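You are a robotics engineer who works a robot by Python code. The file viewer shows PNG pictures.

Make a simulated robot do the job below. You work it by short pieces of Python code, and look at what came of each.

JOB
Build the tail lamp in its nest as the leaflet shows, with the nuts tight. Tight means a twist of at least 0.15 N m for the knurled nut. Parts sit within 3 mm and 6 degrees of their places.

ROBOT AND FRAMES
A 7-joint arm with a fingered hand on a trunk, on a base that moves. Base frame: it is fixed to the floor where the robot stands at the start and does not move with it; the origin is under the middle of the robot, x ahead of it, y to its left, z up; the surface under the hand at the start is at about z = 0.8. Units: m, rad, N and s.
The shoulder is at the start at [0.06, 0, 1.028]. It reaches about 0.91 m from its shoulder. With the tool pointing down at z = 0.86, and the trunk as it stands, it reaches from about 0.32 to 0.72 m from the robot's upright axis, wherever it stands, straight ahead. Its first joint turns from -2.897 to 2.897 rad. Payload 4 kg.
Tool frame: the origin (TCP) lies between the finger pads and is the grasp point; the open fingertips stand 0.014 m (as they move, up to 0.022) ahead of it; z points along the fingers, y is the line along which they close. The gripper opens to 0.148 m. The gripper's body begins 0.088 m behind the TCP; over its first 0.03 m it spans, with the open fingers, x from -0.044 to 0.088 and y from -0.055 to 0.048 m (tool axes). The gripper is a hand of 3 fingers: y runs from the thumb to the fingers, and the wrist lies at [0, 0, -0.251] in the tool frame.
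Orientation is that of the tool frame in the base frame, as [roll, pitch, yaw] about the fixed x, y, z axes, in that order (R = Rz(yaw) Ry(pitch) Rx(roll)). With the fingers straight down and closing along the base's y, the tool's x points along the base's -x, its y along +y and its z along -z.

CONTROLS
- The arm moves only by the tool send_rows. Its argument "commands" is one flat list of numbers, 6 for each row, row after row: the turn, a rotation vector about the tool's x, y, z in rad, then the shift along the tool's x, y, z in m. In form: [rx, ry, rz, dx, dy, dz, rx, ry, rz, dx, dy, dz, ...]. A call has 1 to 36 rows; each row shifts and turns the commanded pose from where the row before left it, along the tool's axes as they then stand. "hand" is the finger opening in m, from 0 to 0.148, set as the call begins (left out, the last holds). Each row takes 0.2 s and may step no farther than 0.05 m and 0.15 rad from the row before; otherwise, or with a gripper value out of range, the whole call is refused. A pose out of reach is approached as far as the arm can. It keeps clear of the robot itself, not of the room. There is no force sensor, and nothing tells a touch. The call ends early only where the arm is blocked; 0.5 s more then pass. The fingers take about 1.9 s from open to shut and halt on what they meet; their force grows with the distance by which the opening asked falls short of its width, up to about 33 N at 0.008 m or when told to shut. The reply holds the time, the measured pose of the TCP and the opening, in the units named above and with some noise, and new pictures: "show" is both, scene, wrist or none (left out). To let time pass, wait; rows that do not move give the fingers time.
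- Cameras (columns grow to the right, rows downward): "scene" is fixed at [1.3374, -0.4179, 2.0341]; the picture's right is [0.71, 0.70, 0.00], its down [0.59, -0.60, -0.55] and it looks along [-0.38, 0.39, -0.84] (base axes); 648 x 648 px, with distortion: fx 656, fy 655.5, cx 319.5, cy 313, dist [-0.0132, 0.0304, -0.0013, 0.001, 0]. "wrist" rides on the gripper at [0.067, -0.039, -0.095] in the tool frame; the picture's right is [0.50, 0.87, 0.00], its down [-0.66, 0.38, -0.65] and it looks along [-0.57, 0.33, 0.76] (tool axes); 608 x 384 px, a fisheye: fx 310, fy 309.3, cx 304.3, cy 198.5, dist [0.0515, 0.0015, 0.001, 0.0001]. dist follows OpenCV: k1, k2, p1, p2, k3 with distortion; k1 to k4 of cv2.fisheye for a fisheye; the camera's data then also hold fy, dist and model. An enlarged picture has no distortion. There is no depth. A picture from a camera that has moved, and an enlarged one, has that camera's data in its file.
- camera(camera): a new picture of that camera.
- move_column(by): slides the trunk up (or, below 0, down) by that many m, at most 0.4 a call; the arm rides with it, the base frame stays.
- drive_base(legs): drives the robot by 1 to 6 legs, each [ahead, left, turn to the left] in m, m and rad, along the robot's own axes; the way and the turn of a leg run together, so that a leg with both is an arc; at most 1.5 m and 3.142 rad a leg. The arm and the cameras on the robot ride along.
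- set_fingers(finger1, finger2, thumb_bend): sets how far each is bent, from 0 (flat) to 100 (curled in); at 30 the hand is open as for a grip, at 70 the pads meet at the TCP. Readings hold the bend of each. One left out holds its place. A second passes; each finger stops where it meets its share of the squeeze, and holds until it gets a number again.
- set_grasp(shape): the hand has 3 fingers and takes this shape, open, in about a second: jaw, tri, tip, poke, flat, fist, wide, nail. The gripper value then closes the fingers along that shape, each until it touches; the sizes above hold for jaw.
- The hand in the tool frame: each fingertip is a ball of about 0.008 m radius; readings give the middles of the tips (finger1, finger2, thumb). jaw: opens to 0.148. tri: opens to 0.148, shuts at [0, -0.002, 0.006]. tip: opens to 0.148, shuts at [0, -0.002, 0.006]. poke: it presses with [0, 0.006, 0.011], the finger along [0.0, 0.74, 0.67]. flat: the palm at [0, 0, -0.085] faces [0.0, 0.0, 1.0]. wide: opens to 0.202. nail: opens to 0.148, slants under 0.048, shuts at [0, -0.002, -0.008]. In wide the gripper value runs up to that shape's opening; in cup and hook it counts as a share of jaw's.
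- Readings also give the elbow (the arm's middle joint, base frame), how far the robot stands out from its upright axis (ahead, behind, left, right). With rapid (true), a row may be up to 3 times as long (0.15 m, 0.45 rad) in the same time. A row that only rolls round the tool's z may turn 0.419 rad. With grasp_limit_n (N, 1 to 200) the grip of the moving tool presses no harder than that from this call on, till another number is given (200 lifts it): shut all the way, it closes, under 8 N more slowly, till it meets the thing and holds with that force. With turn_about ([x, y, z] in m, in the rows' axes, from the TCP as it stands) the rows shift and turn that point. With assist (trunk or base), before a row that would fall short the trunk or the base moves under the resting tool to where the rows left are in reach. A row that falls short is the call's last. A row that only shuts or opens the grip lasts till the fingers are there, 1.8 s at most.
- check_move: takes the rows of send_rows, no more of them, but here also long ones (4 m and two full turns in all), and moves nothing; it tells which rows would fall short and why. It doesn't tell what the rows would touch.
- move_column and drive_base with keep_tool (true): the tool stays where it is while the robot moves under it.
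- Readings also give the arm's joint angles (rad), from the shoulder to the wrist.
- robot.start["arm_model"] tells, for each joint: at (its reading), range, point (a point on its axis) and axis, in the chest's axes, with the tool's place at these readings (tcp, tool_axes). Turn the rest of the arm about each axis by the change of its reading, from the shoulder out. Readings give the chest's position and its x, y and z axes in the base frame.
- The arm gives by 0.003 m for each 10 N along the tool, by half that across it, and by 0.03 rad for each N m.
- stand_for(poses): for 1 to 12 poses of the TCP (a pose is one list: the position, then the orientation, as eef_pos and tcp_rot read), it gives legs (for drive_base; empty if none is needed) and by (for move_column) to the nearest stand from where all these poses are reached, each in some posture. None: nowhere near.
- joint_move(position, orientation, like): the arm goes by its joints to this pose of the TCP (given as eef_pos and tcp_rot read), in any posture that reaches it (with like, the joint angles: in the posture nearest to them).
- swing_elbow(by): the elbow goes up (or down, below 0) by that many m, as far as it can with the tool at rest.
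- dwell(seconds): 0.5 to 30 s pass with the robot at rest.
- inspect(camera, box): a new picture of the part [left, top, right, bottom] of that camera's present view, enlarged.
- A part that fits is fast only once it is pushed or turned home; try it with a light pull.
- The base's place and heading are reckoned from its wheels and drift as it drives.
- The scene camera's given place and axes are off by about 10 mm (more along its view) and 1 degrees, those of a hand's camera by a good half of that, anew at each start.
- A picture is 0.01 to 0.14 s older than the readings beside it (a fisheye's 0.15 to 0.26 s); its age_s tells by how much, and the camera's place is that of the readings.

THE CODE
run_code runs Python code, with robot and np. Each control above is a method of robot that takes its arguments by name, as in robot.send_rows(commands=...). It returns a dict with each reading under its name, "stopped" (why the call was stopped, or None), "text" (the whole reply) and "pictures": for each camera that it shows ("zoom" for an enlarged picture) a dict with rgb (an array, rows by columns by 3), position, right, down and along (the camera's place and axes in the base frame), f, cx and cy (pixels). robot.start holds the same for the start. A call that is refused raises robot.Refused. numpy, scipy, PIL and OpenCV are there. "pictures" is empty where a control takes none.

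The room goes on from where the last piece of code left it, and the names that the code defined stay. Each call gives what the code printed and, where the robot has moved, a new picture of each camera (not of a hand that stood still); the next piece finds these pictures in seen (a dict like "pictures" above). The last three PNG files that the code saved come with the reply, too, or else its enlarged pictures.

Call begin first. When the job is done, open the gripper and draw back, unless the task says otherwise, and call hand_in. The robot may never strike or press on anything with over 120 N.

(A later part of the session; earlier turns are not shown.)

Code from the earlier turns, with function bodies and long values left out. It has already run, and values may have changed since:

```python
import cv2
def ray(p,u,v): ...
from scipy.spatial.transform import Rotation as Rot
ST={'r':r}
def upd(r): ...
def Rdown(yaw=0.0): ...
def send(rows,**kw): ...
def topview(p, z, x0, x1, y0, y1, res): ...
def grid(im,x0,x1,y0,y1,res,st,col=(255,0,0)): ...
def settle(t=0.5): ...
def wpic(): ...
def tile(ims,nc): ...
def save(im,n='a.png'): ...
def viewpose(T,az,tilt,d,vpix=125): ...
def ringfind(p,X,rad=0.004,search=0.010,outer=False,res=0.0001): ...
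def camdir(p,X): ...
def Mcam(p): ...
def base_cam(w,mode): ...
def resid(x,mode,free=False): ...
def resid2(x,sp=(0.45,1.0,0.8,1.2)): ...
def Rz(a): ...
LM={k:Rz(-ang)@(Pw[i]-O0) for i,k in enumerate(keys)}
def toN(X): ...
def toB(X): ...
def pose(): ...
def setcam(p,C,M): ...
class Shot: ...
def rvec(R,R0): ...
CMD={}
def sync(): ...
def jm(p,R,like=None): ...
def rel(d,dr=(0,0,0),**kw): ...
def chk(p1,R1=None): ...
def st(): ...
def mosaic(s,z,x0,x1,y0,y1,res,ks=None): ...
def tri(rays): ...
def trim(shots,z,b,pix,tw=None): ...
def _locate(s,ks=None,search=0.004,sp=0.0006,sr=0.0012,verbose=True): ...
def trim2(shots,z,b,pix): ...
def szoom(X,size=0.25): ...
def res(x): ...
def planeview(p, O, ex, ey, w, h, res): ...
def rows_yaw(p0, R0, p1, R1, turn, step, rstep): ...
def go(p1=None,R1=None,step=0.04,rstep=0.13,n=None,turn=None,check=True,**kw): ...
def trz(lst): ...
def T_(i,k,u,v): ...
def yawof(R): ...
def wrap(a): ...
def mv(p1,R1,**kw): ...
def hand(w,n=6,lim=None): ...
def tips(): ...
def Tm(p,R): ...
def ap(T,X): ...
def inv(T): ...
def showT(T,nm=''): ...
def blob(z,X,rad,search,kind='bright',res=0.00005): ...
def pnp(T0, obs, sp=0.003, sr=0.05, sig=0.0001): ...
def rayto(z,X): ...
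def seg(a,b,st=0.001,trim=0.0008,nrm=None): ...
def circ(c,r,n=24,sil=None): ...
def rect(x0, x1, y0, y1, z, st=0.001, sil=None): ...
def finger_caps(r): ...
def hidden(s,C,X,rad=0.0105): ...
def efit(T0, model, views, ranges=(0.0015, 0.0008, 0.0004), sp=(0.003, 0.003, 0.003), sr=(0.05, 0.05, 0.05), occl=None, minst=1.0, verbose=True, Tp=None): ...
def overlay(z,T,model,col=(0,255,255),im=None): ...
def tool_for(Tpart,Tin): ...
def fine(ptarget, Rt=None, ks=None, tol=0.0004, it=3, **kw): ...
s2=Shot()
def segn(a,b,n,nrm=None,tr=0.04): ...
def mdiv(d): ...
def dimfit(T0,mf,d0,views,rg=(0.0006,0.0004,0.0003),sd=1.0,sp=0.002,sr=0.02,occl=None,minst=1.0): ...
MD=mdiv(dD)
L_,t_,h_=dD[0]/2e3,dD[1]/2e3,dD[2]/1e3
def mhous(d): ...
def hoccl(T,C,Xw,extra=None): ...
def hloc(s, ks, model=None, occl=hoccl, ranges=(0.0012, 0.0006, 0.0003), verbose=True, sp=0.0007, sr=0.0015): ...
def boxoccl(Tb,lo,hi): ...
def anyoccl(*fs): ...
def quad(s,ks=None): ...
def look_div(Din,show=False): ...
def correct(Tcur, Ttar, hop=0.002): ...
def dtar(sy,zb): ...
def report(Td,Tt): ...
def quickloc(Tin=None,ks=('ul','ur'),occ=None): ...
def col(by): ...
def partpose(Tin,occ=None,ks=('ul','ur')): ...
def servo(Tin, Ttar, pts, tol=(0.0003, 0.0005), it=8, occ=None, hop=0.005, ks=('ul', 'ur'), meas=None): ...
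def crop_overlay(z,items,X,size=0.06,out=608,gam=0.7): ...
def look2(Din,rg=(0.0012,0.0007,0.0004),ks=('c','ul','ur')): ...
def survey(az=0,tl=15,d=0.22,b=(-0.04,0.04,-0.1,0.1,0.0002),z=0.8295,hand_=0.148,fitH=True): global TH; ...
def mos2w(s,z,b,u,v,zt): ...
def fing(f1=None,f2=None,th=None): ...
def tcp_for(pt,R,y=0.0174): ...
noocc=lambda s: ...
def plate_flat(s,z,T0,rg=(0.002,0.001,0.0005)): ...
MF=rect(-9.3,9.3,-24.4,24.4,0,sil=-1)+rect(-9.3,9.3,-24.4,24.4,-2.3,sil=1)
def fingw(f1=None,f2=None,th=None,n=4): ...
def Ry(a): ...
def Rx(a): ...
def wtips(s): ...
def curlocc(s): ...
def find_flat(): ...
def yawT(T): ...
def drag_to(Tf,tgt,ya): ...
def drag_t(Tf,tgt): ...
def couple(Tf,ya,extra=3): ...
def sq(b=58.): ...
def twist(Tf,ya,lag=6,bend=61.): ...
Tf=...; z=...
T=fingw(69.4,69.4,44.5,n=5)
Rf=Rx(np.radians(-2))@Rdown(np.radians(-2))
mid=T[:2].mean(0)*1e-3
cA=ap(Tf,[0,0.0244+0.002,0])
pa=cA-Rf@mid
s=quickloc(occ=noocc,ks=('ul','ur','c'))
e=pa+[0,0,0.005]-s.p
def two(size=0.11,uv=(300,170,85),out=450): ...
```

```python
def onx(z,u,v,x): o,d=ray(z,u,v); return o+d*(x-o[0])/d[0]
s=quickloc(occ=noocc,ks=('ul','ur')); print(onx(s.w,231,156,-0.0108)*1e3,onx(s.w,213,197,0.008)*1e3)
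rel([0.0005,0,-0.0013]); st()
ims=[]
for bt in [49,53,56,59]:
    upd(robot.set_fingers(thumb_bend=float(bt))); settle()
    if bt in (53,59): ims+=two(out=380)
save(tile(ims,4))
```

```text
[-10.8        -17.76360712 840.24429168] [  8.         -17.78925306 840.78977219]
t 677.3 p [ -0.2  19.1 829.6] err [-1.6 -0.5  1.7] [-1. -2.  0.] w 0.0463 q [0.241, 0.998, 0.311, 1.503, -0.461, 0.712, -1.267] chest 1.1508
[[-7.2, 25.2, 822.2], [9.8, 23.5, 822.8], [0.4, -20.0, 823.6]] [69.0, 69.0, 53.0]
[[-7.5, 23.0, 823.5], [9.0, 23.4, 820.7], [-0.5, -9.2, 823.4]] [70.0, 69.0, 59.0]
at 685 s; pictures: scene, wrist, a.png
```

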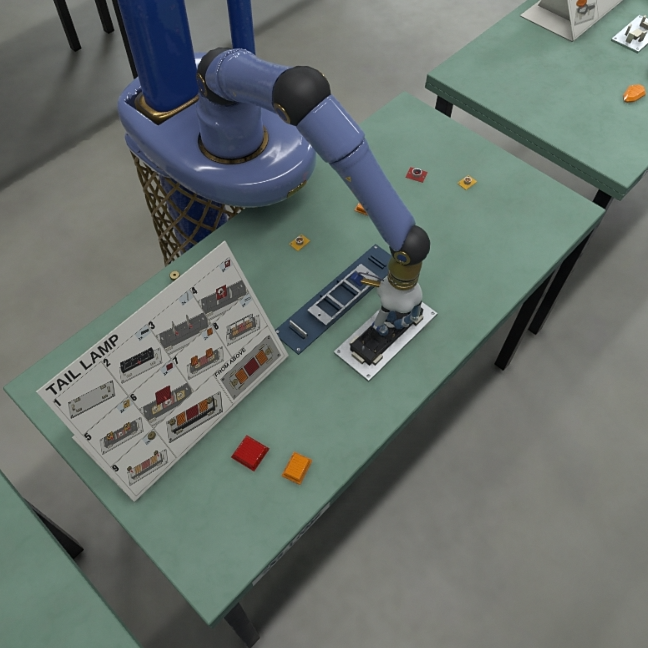

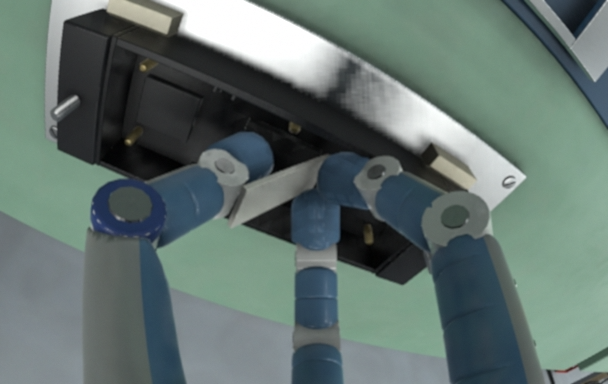

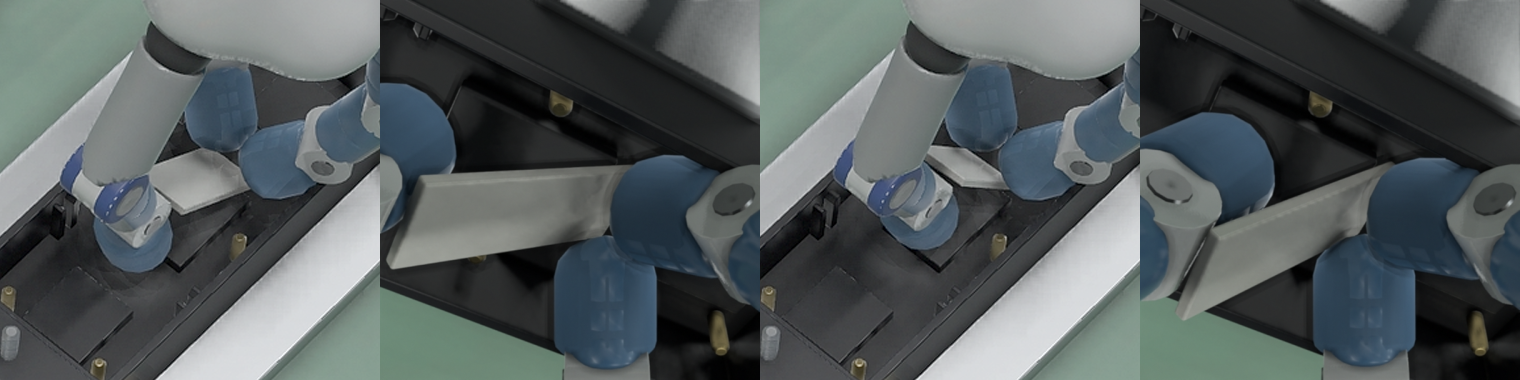

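```python
rel([0,0,0.0022]); ims=[]
for bt in [61,63,65,67]:
    upd(robot.set_fingers(thumb_bend=float(bt))); settle()
    if bt in (63,67): ims+=two(out=380)
save(tile(ims,4)); st()
```

```text
[[-7.6, 25.2, 824.0], [9.1, 23.9, 825.3], [-0.1, -1.4, 823.8]] [70.0, 70.0, 63.0]
[[-6.8, 24.1, 822.9], [7.2, 24.9, 823.5], [0.5, 5.0, 823.1]] [69.0, 69.0, 67.0]
t 693.0 p [  0.1  18.8 830.1] err [-1.3 -0.8 -0. ] [-3. -2. -1.] w 0.0052 q [0.241, 0.997, 0.311, 1.503, -0.461, 0.714, -1.265] chest 1.1508
at 693 s; pictures: scene, wrist, a.png
```

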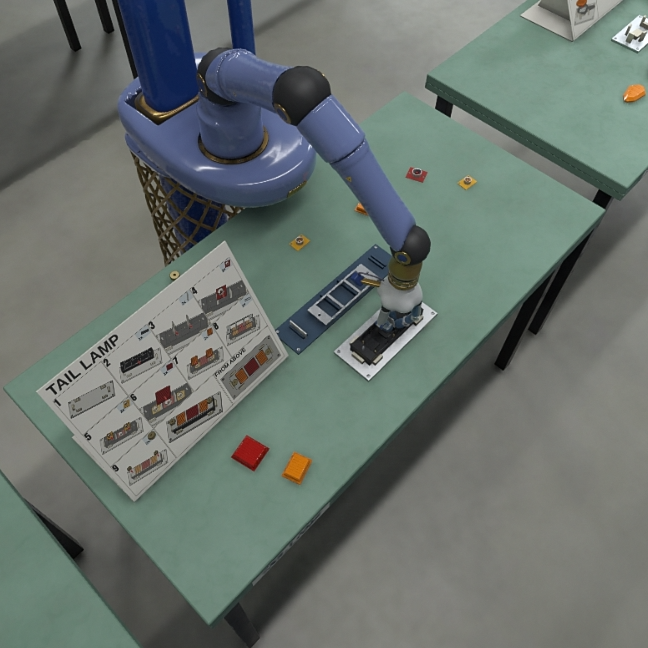

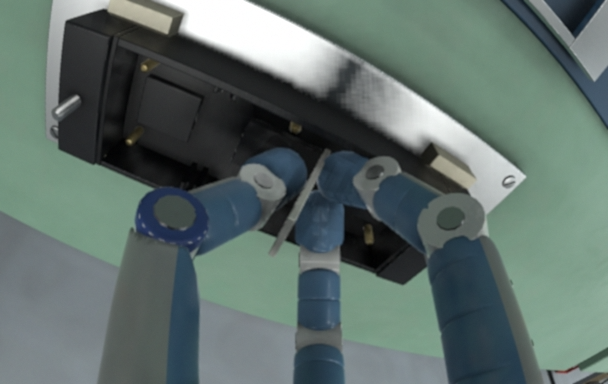

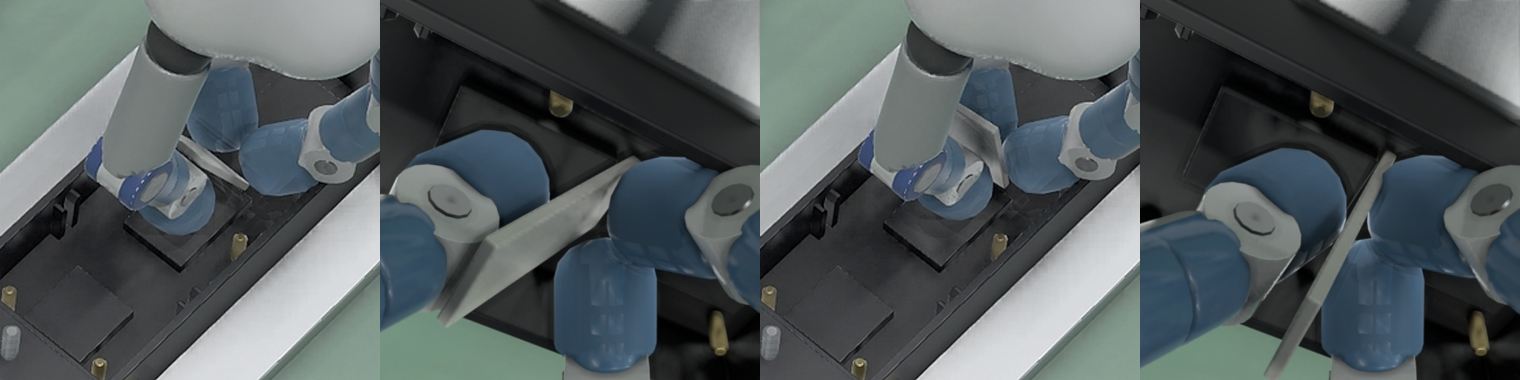

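```python
send([[0]*6],grasp_limit_n=10)
upd(robot.set_fingers(thumb_bend=68.5)); rel([0,0.0015,0]); upd(robot.set_fingers(thumb_bend=70.)); upd(robot.set_fingers(thumb_bend=73.)); settle(); ims=two(out=380); tips()
rel([0,0,0.004],step=0.002); upd(robot.set_fingers(thumb_bend=73.)); rel([0,0,0.025],step=0.005); tips(); ims+=two(out=380,uv=(310,200,85))
save(tile(ims,4)); st()
```

```text
[[-7.0, 28.1, 822.3], [9.4, 26.3, 822.9], [0.0, 14.6, 825.5]] [68.0, 69.0, 70.0]
w 0.0006 [68.0, 69.0, 70.0] r [11.2 10.6  5.5] z [6.8 6.3 4.1]
w 0.0001 [68.0, 68.0, 71.0] r [10.8 10.8  2.7] z [6.5 6.1 2.1]
[[-7.3, 28.1, 851.4], [11.1, 25.1, 852.0], [1.2, 18.7, 856.2]] [68.0, 68.0, 71.0]
t 703.1 p [  0.3  21.4 858.8] err [-1.1  0.3 -0.3] [-3. -2. -1.] w 0.0001 q [0.25, 0.939, 0.328, 1.515, -0.445, 0.759, -1.276] chest 1.1516
at 703 s; pictures: scene, wrist, a.png
```

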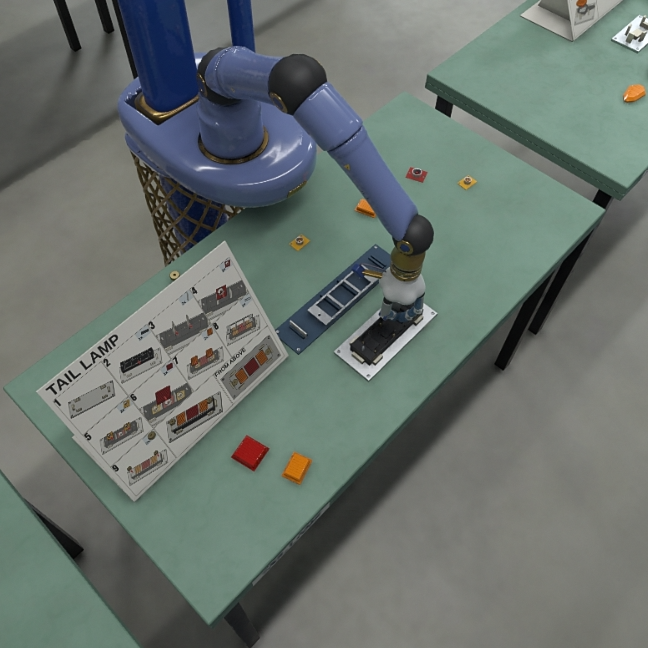

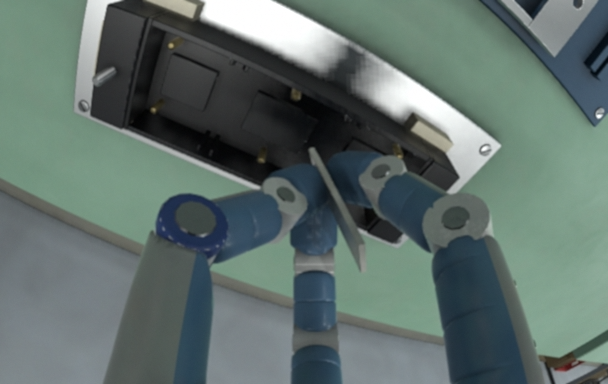

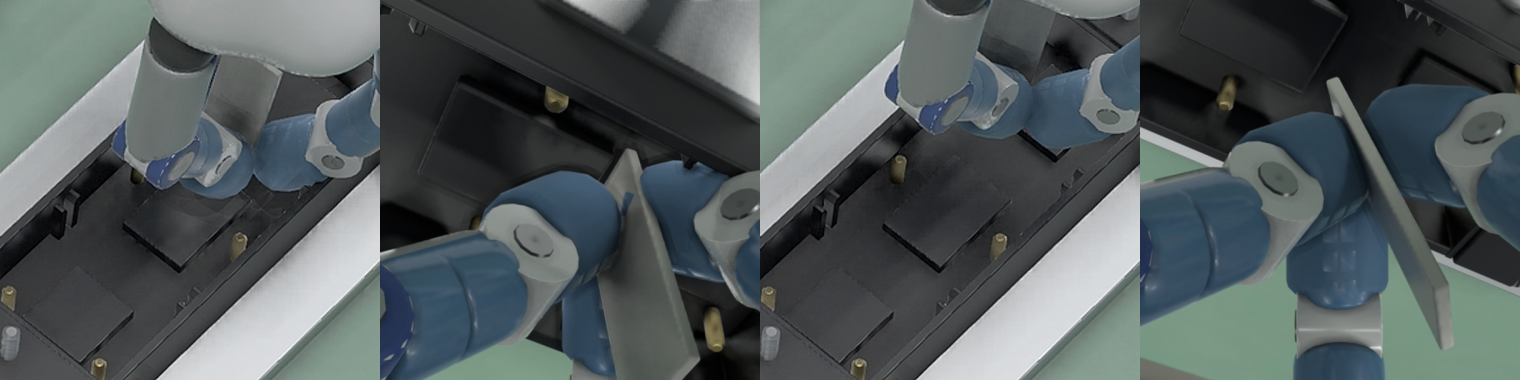

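```python
s=quickloc(occ=noocc,ks=('ul','ur')); z=s.zuv('p',335,208,72); z2=szoom(s.p); print(ST['r']['fingertips'])
save(tile([z['rgb'],crop_overlay(z2,[],s.p+[0,0,0.005],0.08)],2))
```

```text
[[0.0086, 0.0066, 0.0065], [-0.0099, 0.0042, 0.0061], [-0.0002, -0.0027, 0.0021]]
at 704 s; pictures: scene, wrist, a.png
```

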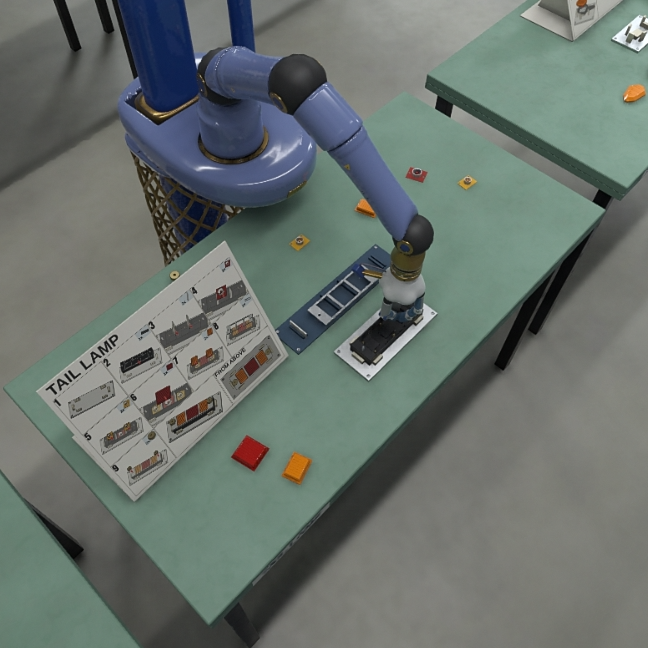

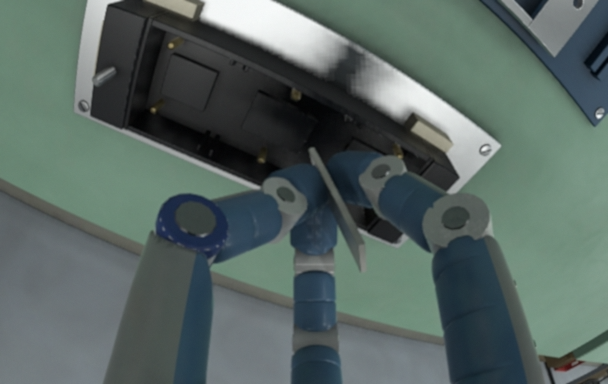

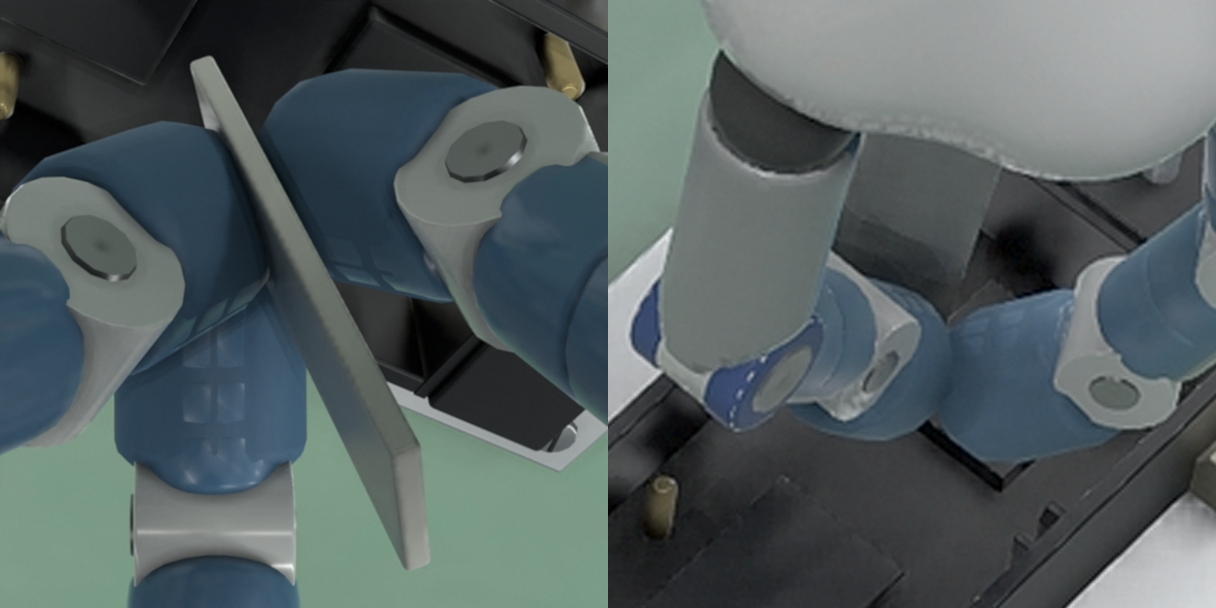

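```python
zc=np.array([-0.8,-0.6,0]); xc=np.array([0,0,1.]); T0=Tm(s.p+[-0.008,-0.003,0.008],np.stack([xc,np.cross(zc,xc),zc],1))
pts=[((-L_,-t_,0),(191,62)),((-L_,t_,0),(212,57)),((L_,-t_,0),(394,455)),((L_,t_,0),(419,445)),((L_,-t_,-h_),(407,570)),((L_,t_,-h_),(430,563))]
Td,e=pnp(T0,[(np.array(X),*ray(z,*uv)) for X,uv in pts],sp=0.02,sr=0.5); print(e)
def corners(T): return (ap(T,[[-L_,0,0],[-L_,0,-h_],[L_,0,0],[L_,0,-h_]])*1e3).round(1).tolist()
print(corners(Td)); z2['wr']=False
Td=efit(Td,MD,[(s,z),(s,z2)],ranges=(0.0015,0.0008,0.0004),sp=(0.002,)*3); print(corners(Td)); Din=inv(Tm(s.p,s.R))@Td; print(corners(Din)); print(Din[:3,:3].round(3))
q=s2; b=(-0.168,-0.150,0.120,0.142,0.00005)
save(tile([cv2.resize(overlay(z,Td,MD),(440,440),interpolation=cv2.INTER_AREA),crop_overlay(z2,[(Td,MD)],s.p+[0,0,0.005],0.08,out=440),grid((255*(topview(q.z['d'],0.810,*b)/255.)**0.6).astype(np.uint8),*b,0.002)],3))
```

```text
[0.16000577 0.14675194 0.15667522 0.17721272 0.16206013 0.15653175]
[[-10.0, 12.6, 841.9], [4.7, 24.6, 838.5], [-12.8, 29.2, 888.0], [1.9, 41.2, 884.6]]
efit n 167 med 0.046 sd [0.05 0.05 0.08 2.36 2.3  2.49]
[[-10.2, 12.3, 842.1], [4.5, 24.3, 838.5], [-12.7, 29.3, 888.1], [2.0, 41.2, 884.5]]
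[[11.0, -8.8, 16.4], [-3.3, 3.7, 19.5], [14.0, 6.3, -30.2], [-0.4, 18.8, -27.1]]
[[ 0.06   0.667  0.743]
 [ 0.308  0.696 -0.649]
 [-0.95   0.268 -0.163]]
at 704 s; pictures: a.png
```

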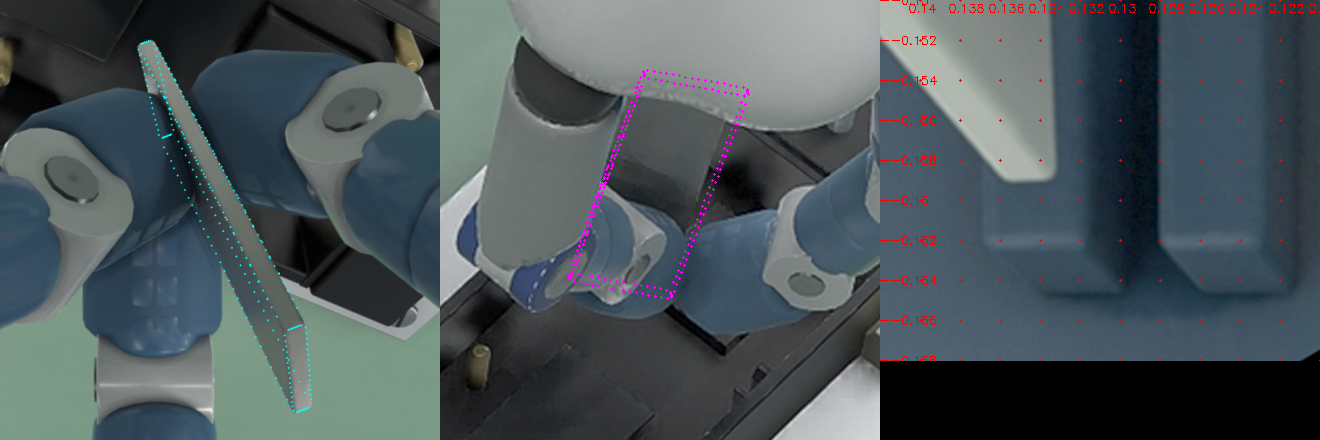

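```python
dD=np.array([48.7,2.3,18.6]); MD=mdiv(dD); L_,t_,h_=dD[0]/2e3,dD[1]/2e3,dD[2]/1e3; DPTS=np.array([[-L_,0,-h_],[L_,0,-h_]])
Td,e=pnp(Td,[(np.array(X),*ray(z,*uv)) for X,uv in [((-L_,-t_,0),(191,62)),((-L_,t_,0),(212,57)),((L_,-t_,0),(394,455)),((L_,t_,0),(419,445)),((L_,-t_,-h_),(407,570)),((L_,t_,-h_),(430,563))]],sp=0.02,sr=0.5)
Td=efit(Td,MD,[(s,z),(s,z2)],ranges=(0.0012,0.0008,0.0004),sp=(0.002,)*3); Din=inv(Tm(s.p,s.R))@Td; print(corners(Din)); im0=crop_overlay(z2,[(Td,MD)],s.p+[0,0,0.005],0.08,out=380)
Rup=np.array([[0,0,-1.],[0,1,0],[1,0,0]])
def stand(zb,y=0.1306,x=-0.157): return Tm([x-h_/2,y,zb+L_],Rup)
rel([0,0,0.03],step=0.015)
p1,R1=tool_for(stand(0.86),Din); go(p1,R1,step=0.02,rstep=0.08); st(); tips()
s=Shot(); s.zoom('h',[-0.1405,0.1306,0.81],0.07); s.zuv('p',335,208,72); s.locate(['r2','r3','n2','n3','n1']); sA=s
save(tile([im0,cv2.resize(s.z['h']['rgb'],(380,380),interpolation=cv2.INTER_AREA),cv2.resize(overlay(s.z['p'],Tm(s.p,s.R)@Din,MD),(380,380),interpolation=cv2.INTER_AREA)],3))
```

```text
efit n 171 med 0.028 sd [0.04 0.04 0.06 2.16 2.2  2.58]
[[11.8, -9.4, 14.9], [-2.0, 2.7, 17.7], [15.1, 5.1, -31.5], [1.3, 17.3, -28.7]]
t 707.0 p [-154.7  124.9  875. ] err [-1.1 -0.4 -1.1] [-3. -2.  2.] w 0.0001 q [0.408, 0.628, 0.485, 2.3, -0.035, 0.124, -0.845] chest 1.1516
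w 0.0001 [68.0, 68.0, 71.0] r [10.8 12.4  2.7] z [6.5 6.1 2.1]
loc ['r2'] rms 0.00 corr [-0. -0. -0. -0.  0.  0.]
at 707 s; pictures: scene, wrist, a.png
```

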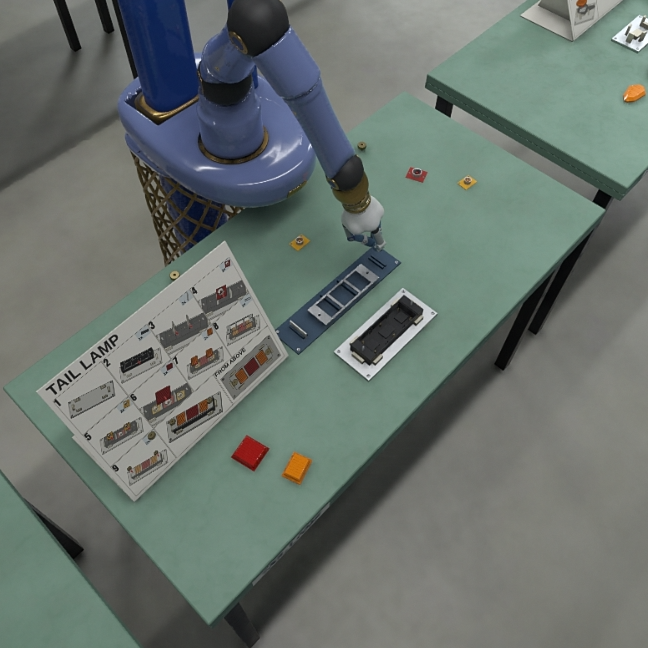

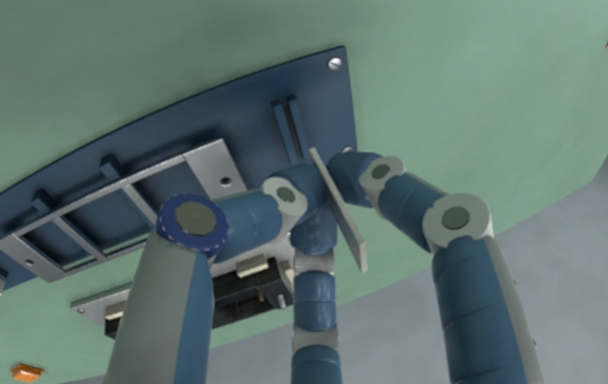

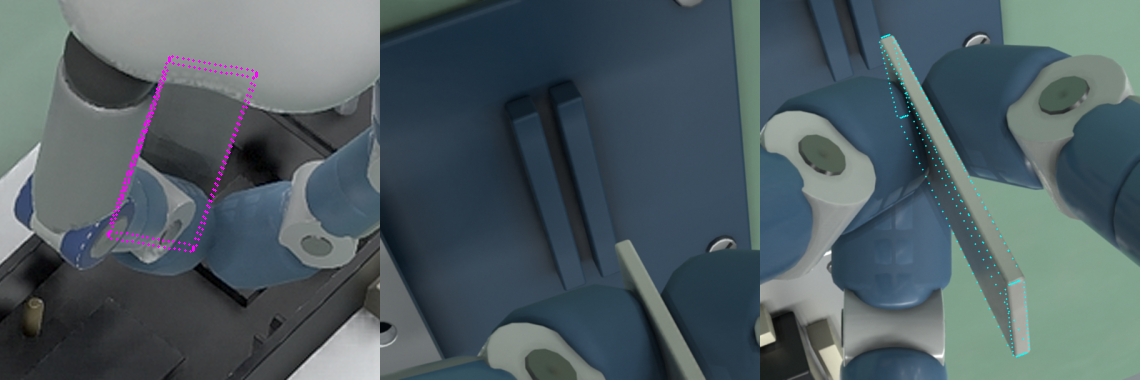

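```python
def mhold(d):
    g,o,L=d; M=[]
    for a in [-1,1]:
        M+=segn((-L,a*g,0),(L,a*g,0),30)+segn((-L,a*o,0),(L,a*o,0),30)
        for b_ in [-1,1]: M+=segn((b_*L,a*g,0),(b_*L,a*o,0),8,None,0.2)
    return M
def plocc(s): return boxoccl(Tm(s.p,s.R)@Din,(-26,-2,-20),(26,2,1.5))
TK,dK=dimfit(Tm([-0.1405,0.1306,0.81],np.eye(3)),mhold,[1.8,6.8,21.3],[(sA,sA.z['h'])],occl=plocc(sA),sp=np.array([0.001,0.001,0.0001]),sr=np.array([0.001,0.001,0.003]),rg=(0.0008,0.0005,0.0003),minst=0.6); showT(TK)
MK=mhold(dK)+[(m[0]+(LM['r2']-TK[:3,3]),m[1],m[2]) for m in circ((0,0,0),3.5,24)]
def meas_stand(show=True):
    global Din
    s=Shot(); z=s.zuv('p',335,208,72); zh=s.zuv('h',320,135,62); vs=[(s,zh)]
    if s.visible(LM['r2']): vs.append((s,s.zoom('r2',LM['r2'])))
    Td=efit(Tm(s.p,s.R)@Din,MD,[(s,z),(s,zh)],ranges=(0.0005,0.0003),sp=(0.0003,)*3,sr=(0.01,)*3,verbose=False); Din=inv(Tm(s.p,s.R))@Td
    Tk=efit(TK,MK,vs,ranges=(0.001,0.0006,0.0003),sp=(0.0007,)*3,sr=(0.0015,0.0015,0.003),occl=plocc(s),minst=0.6,verbose=False); Cn=TK@inv(Tk)@Tm(s.p,s.R); s.set(Cn[:3,3],Cn[:3,:3]); Td=Cn@Din
    if show: save(tile([overlay(zh,TK,MK,(255,255,0),im=overlay(zh,Td,MD,im=(255*(zh['rgb']/255.)**0.7).astype(np.uint8))),crop_overlay(szoom(Td[:3,3]),[(Td,MD),(TK,MK)],Td[:3,3]+[0.01,0,-0.015],0.07)],2))
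    return s,Td
BP=np.array([[-L_,0,0],[-L_,0,-h_]]); yK=TK[1,3]
go(*tool_for(stand(0.8225,yK),Din),step=0.015); col(-0.008)
s,Td,ok=servo(Din,stand(0.8125,yK),BP,tol=(0.0015,0.0003),meas=meas_stand); print(ok,corners(Td),ST['r']['chest position'][2])
```

```text
dimfit n 140 d [ 1.88  6.67 21.97] sd [0.02 0.02 0.04]
 p [-140.32  130.46  810.  ] rpy [-0.   -0.    0.19]
0 e [[-0.65, 0.37, 0.52], [-0.65, 0.17, 0.7]] [-0.1 -0.5 -0.6]
1 e [[-0.14, -0.62, 0.18], [-0.15, -0.45, 0.41]] [-0.2 -0.7  0.5]
2 e [[-0.55, 0.16, -0.66], [-0.55, 0.09, -0.63]] [-0.1 -0.1 -0.2]
True [[-166.8, 130.6, 811.8], [-148.2, 130.5, 811.9], [-166.9, 130.7, 860.5], [-148.3, 130.6, 860.6]] 1.1451
at 713 s; pictures: scene, wrist, a.png
```

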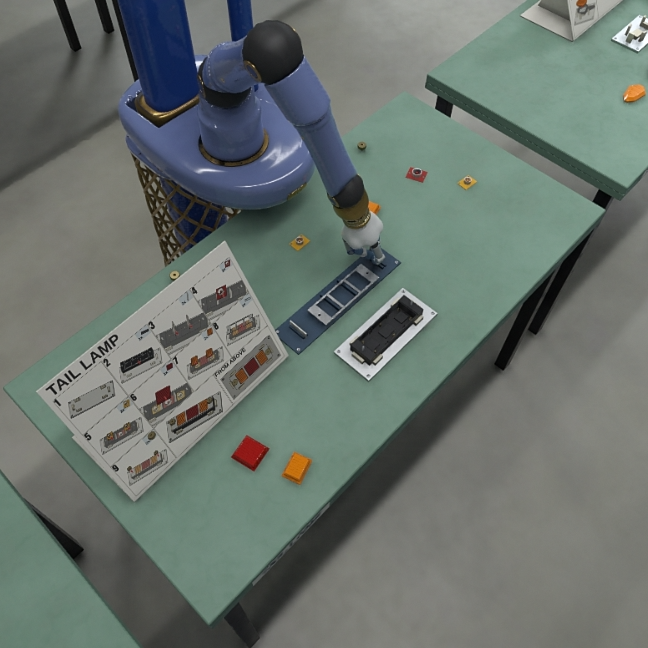

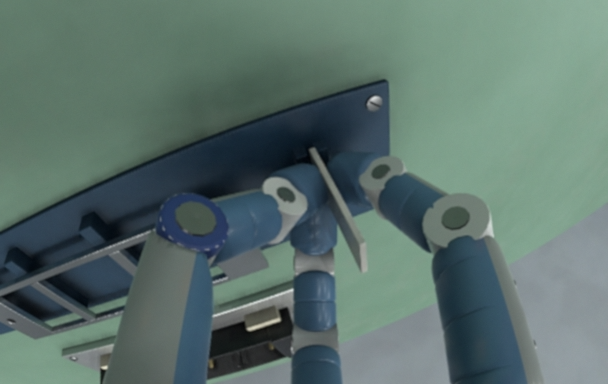

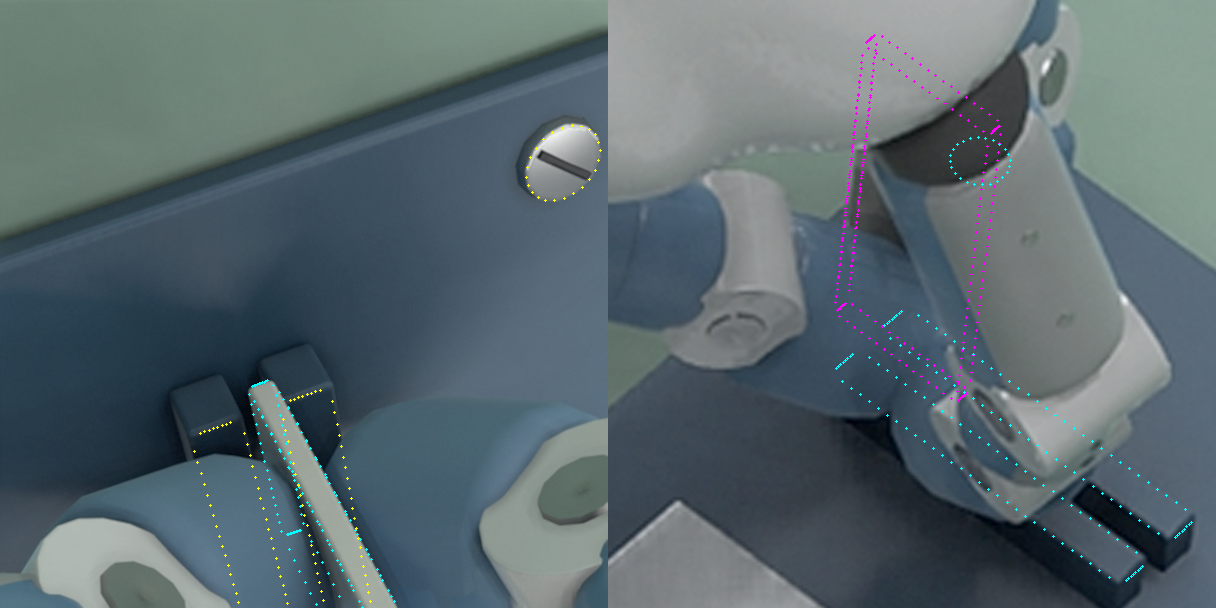

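```python
for by in [-0.0035,-0.003]:
    col(by); s,Td=meas_stand(show=(by==-0.003)); print(corners(Td),corners(Din)); print(wtips(s).round(1).tolist()); st()
```

```text
[[-166.5, 130.3, 808.5], [-147.9, 130.4, 808.7], [-167.0, 130.9, 857.2], [-148.4, 131.1, 857.4]] [[11.5, -9.5, 14.9], [-2.3, 2.7, 17.3], [16.2, 4.7, -31.4], [2.4, 16.9, -29.1]]
[[-158.4, 137.9, 820.7], [-141.2, 122.7, 819.2], [-155.6, 124.3, 819.3]]
t 714.1 p [-155.3  123.9  824.9] err [-2.6 -1.2 -1.4] [-5. -0.  5.] w 0.0001 q [0.365, 0.749, 0.431, 2.26, -0.127, 0.063, -0.791] chest 1.139
[[-166.1, 130.3, 807.0], [-147.5, 130.3, 807.1], [-166.3, 129.4, 855.7], [-147.7, 129.4, 855.8]] [[12.2, -9.3, 15.5], [-1.7, 2.8, 18.0], [15.5, 4.0, -31.2], [1.6, 16.2, -28.8]]
[[-154.4, 137.0, 819.5], [-141.6, 123.5, 819.7], [-154.5, 123.7, 818.8]]
t 715.4 p [-153.7  124.   824.4] err [-1.  -1.2  1.1] [-4. -3.  6.] w 0.0001 q [0.367, 0.744, 0.431, 2.262, -0.12, 0.063, -0.798] chest 1.1374
at 715 s; pictures: scene, wrist, a.png
```

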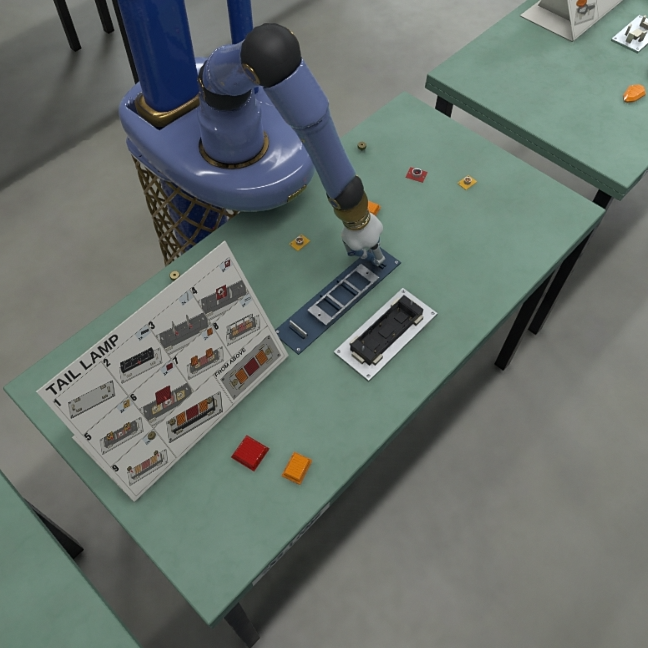

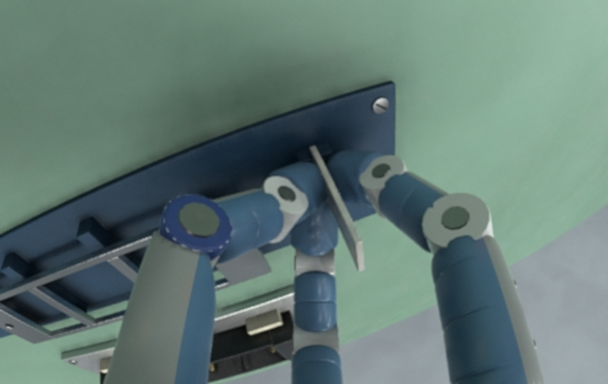

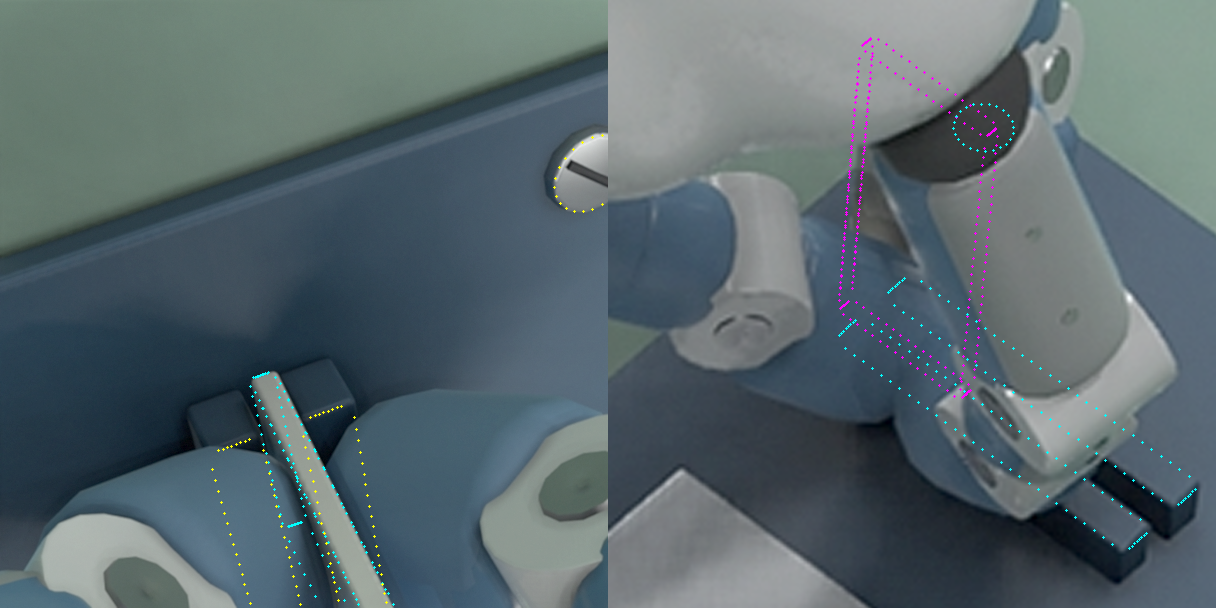

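```python
upd(robot.set_fingers(finger1=66.)); upd(robot.set_fingers(finger1=62.)); upd(robot.set_fingers(finger1=58.)); settle(); tips()
im1=Shot(0).zuv('p',335,200,85)['rgb']
rel([0,-0.006,0.006],step=0.002); tips(); s=Shot(); print(wtips(s).round(1).tolist())
save(tile([cv2.resize(i,(400,400),interpolation=cv2.INTER_AREA) for i in [im1,s.zuv('p',335,200,85)['rgb']]],2))
```

```text
w 0.0185 [57.0, 69.0, 72.0] r [31.3 11.7  2.7] z [6.2 5.2 3. ]
w 0.0181 [57.0, 68.0, 72.0] r [31.3 11.8  2.7] z [6.2 6.  3. ]
[[-162.9, 148.7, 828.9], [-141.6, 116.7, 823.1], [-155.2, 117.2, 824.5]]
at 721 s; pictures: scene, wrist, a.png
```

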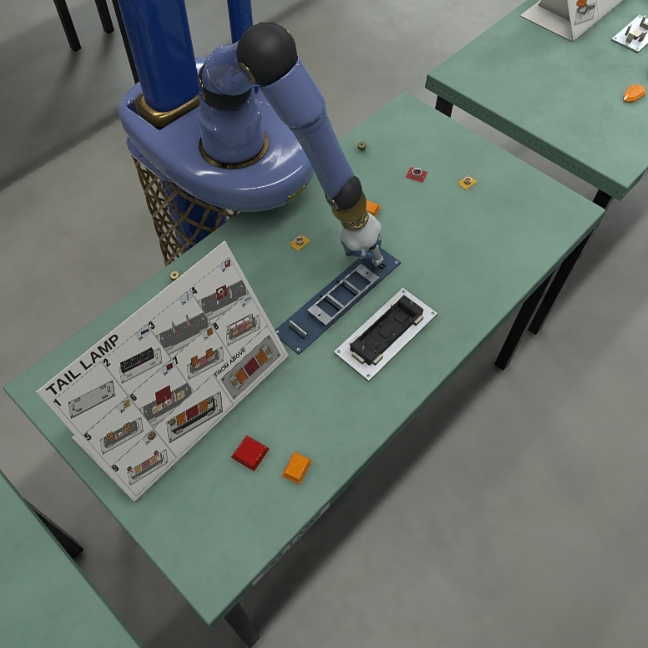

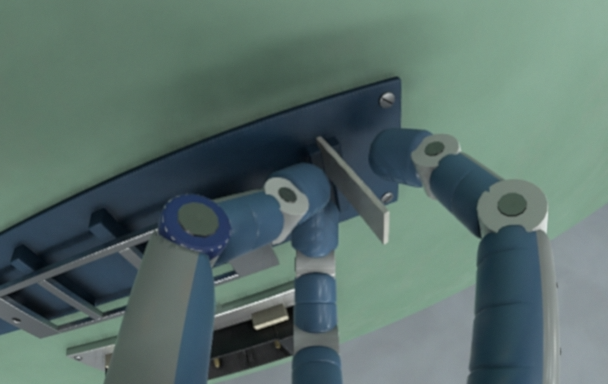

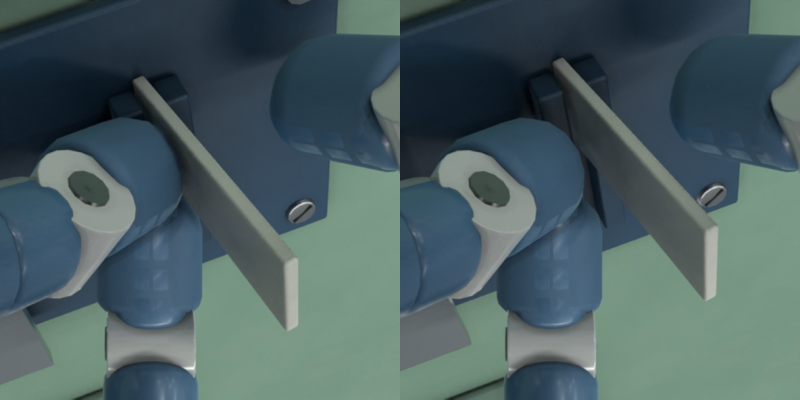

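```python
s=Shot().locate(['r2','r3'],verbose=False); z=s.zuv('p',335,200,85)
k=608/400.; T0=stand(0.804,yK)
pts=[((-L_,-t_,0),(153,62)),((-L_,t_,0),(164,58)),((L_,-t_,0),(302,228)),((L_,t_,0),(316,225)),((L_,-t_,-h_),(303,299)),((L_,t_,-h_),(316,296))]
Td,e=pnp(T0,[(np.array(X),*ray(z,u*k,v*k)) for X,(u,v) in pts],sp=0.02,sr=0.5); Td=efit(Td,MD,[(s,z)],ranges=(0.0006,0.0003)); print(corners(Td))
fingw(48.,n=2); rel([0,0,0.06],step=0.01); col(0.012)
z2=szoom([-0.157,0.131,0.83]); z2['wr']=False
Td=efit(Td,MD,[(s,z),(None,z2)],ranges=(0.0012,0.0006,0.0003)); print(corners(Td))
save(crop_overlay(z2,[(Td,MD)],[-0.157,0.131,0.825],0.08,out=400))
```

```text
efit n 144 med 0.027 sd [0.17 0.07 0.13 1.78 2.82 2.78]
[[-165.0, 129.8, 804.2], [-146.4, 130.0, 804.4], [-165.4, 136.8, 852.4], [-146.9, 137.0, 852.6]]
[48.0, 68.0, 72.0] [[41.8, 23.4, 6.1], [-10.5, 5.3, 6.0], [0.2, -2.7, 3.0]]
efit n 274 med 0.044 sd [0.03 0.03 0.06 1.82 1.97 3.31]
[[-165.0, 129.8, 804.1], [-146.4, 130.0, 804.0], [-164.7, 137.0, 852.3], [-146.1, 137.2, 852.1]]
at 725 s; pictures: scene, wrist, a.png
```

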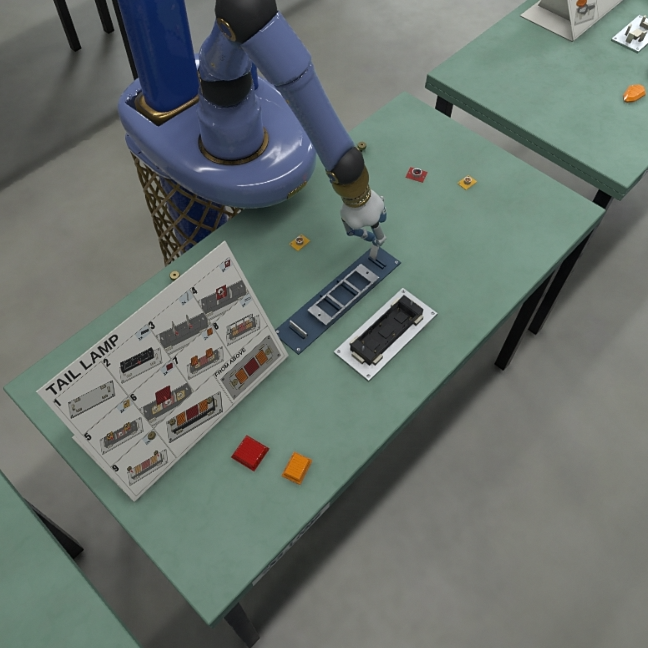

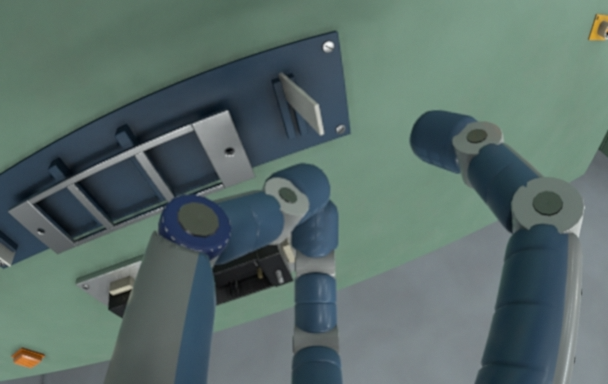

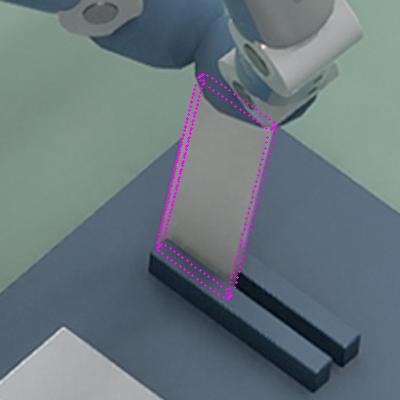

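```python
send([[0]*6],grasp_limit_n=15); rel([0,0,0.04]); T=fingw(0,0,40,n=6)
Rt=Rdown(-np.pi/2); th=T[2]*1e-3
pa=np.array([-0.180,0.1357,0.842])-Rt@th
mv(pa+[0,0,0.05],Rt); go(pa,step=0.015); s=Shot().locate(['r2','r3','n2','n3','n1']); print(wtips(s).round(1).tolist())
e=pa-s.p; rel(e+[0.002,0,0])
rel([0.014,0,0],step=0.002); a=crop_overlay(szoom([-0.14,0.131,0.82]),[],[-0.14,0.131,0.82],0.10,out=380)
rel([0.011,0,0],step=0.0015); settle(1.0); b2=crop_overlay(szoom([-0.14,0.131,0.82]),[],[-0.14,0.131,0.82],0.10,out=380)
save(tile([a,b2],2))
```

```text
[0.0, 0.0, 36.0] [[98.0, 55.7, -14.5], [-98.3, 55.7, -14.5], [-0.1, -49.6, -1.9]]
loc ['r2', 'r3', 'n3'] rms 0.04 corr [-0.7 -0.2 -0.8  0.6  3.1  0.6]
[[-76.2, 233.6, 853.7], [-75.6, 38.1, 853.5], [-180.8, 135.4, 843.3]]
OFF [-3.8 -0.2 -1.5] [-0.  4.  0.] None
at 744 s; pictures: scene, wrist, a.png
```

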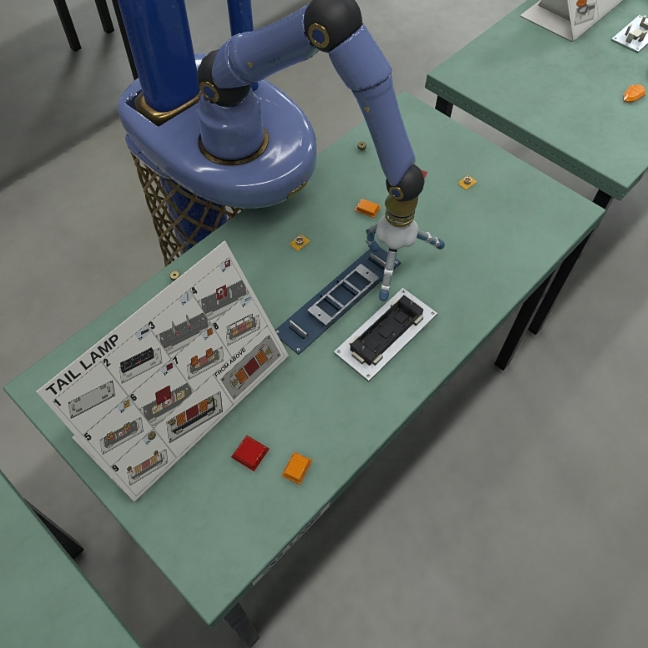

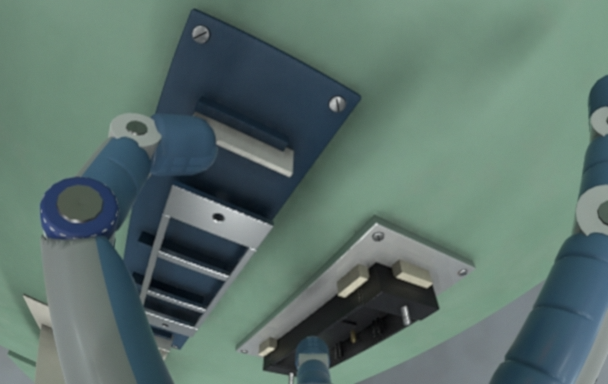

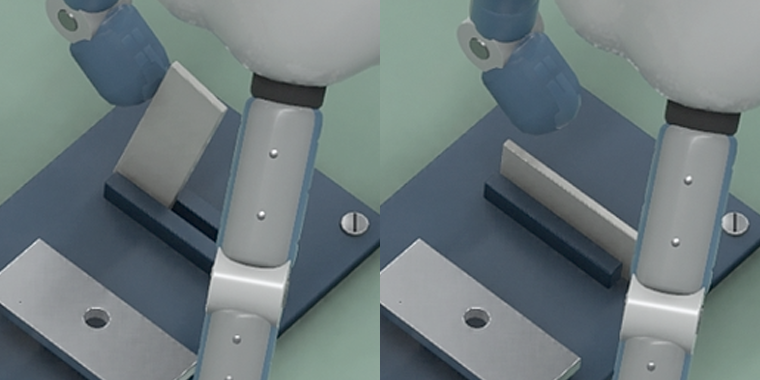

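```python
def holocc(T,C,X): return X[:,2]<0.8125
def pick_div(x0,y0,ks,Rg):
    global Din
    pd=np.array([x0,y0,0.8232])+0.003*Rg[:,1]
    mv(pd+[0,0,0.08],Rg,hand=0.026); send([[0]*6]*8); tips(); go(pd+[0,0,0.03],step=0.02)
    s=Shot().locate(ks); z=s.zoom('d',[x0,y0,0.815],0.075)
    b=(x0-0.04,x0+0.04,y0-0.006,y0+0.006,0.0002); im=topview(z,0.8215,*b).min(2); m=(im>120).mean(1)>0.15; idx=np.where(m)[0]; xc=b[1]-idx.max()*b[4]+L_ if False else b[1]-idx.min()*b[4]-L_
    Td=efit(Tm([xc,y0,0.8217],np.eye(3)),MD,[(s,z)],ranges=(0.002,0.001,0.0005,0.0003),sp=(0.003,0.002,0.0002),sr=(0.1,0.005,0.03),occl=holocc); showT(Td,'div')
    pd=np.r_[ap(Td,[0,0,-0.004])[:2],0.8232]+0.003*Rg[:,1]; rel(pd+[0,0,0.012]-s.p,step=0.01); 
    s=Shot().locate(ks,verbose=False); e=pd-s.p; print(e*1e3); rel(e,step=0.004)
    hand(0.003,7,lim=15); s=Shot(); Din=inv(Tm(s.p,s.R))@Td
    rel([0,0,0.02],step=0.005); tips(); s=Shot(); z2=s.zuv('c',310,180,70)
    Td2=efit(Tm(s.p,s.R)@Din,MD,[(s,z2)],ranges=(0.002,0.001,0.0005,0.0003),sp=(0.001,)*3,sr=(0.08,)*3); Din=inv(Tm(s.p,s.R))@Td2; showT(Din,'in hand')
    save(tile([cv2.resize(overlay(z,Td,MD),(400,400),interpolation=cv2.INTER_AREA),overlay(z2,Td2,MD)],2)); return s
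rel([0,0,0.05]); upd(robot.set_grasp(shape='jaw'))
s=pick_div(-0.134,0.1306,['r2','r3','n2','n3'],Rdown(0))
```

```text
w 0.0262 [63.0, 63.0, 63.0] r [20.2 21.6 20.8] z [6.2 6.4 6.1]
loc ['r2', 'r3'] rms 0.03 corr [-0.2  0.8 -0.4  0.1  0.5 -0.5]
efit n 42 med 0.018 sd [ 0.16  0.09  0.2  19.81  4.97  4.04]
div p [-119.72  130.51  821.71] rpy [-5.81 -0.02  0.31]
[  0.60060444  -0.31331812 -11.76788565]
w 0.006 [70.0, 71.0, 68.0] r [9.2 7.  9.5] z [5.8 4.4 4.3]
w 0.0059 [71.0, 71.0, 68.0] r [6.3 7.  9.5] z [3.9 4.4 4.3]
efit n 44 med 0.029 sd [0.34 0.4  0.84 8.58 9.63 7.71]
in hand p [ 1.26 -2.65  1.54] rpy [ 161.92    1.23 -178.96]
at 760 s; pictures: scene, wrist, a.png
```

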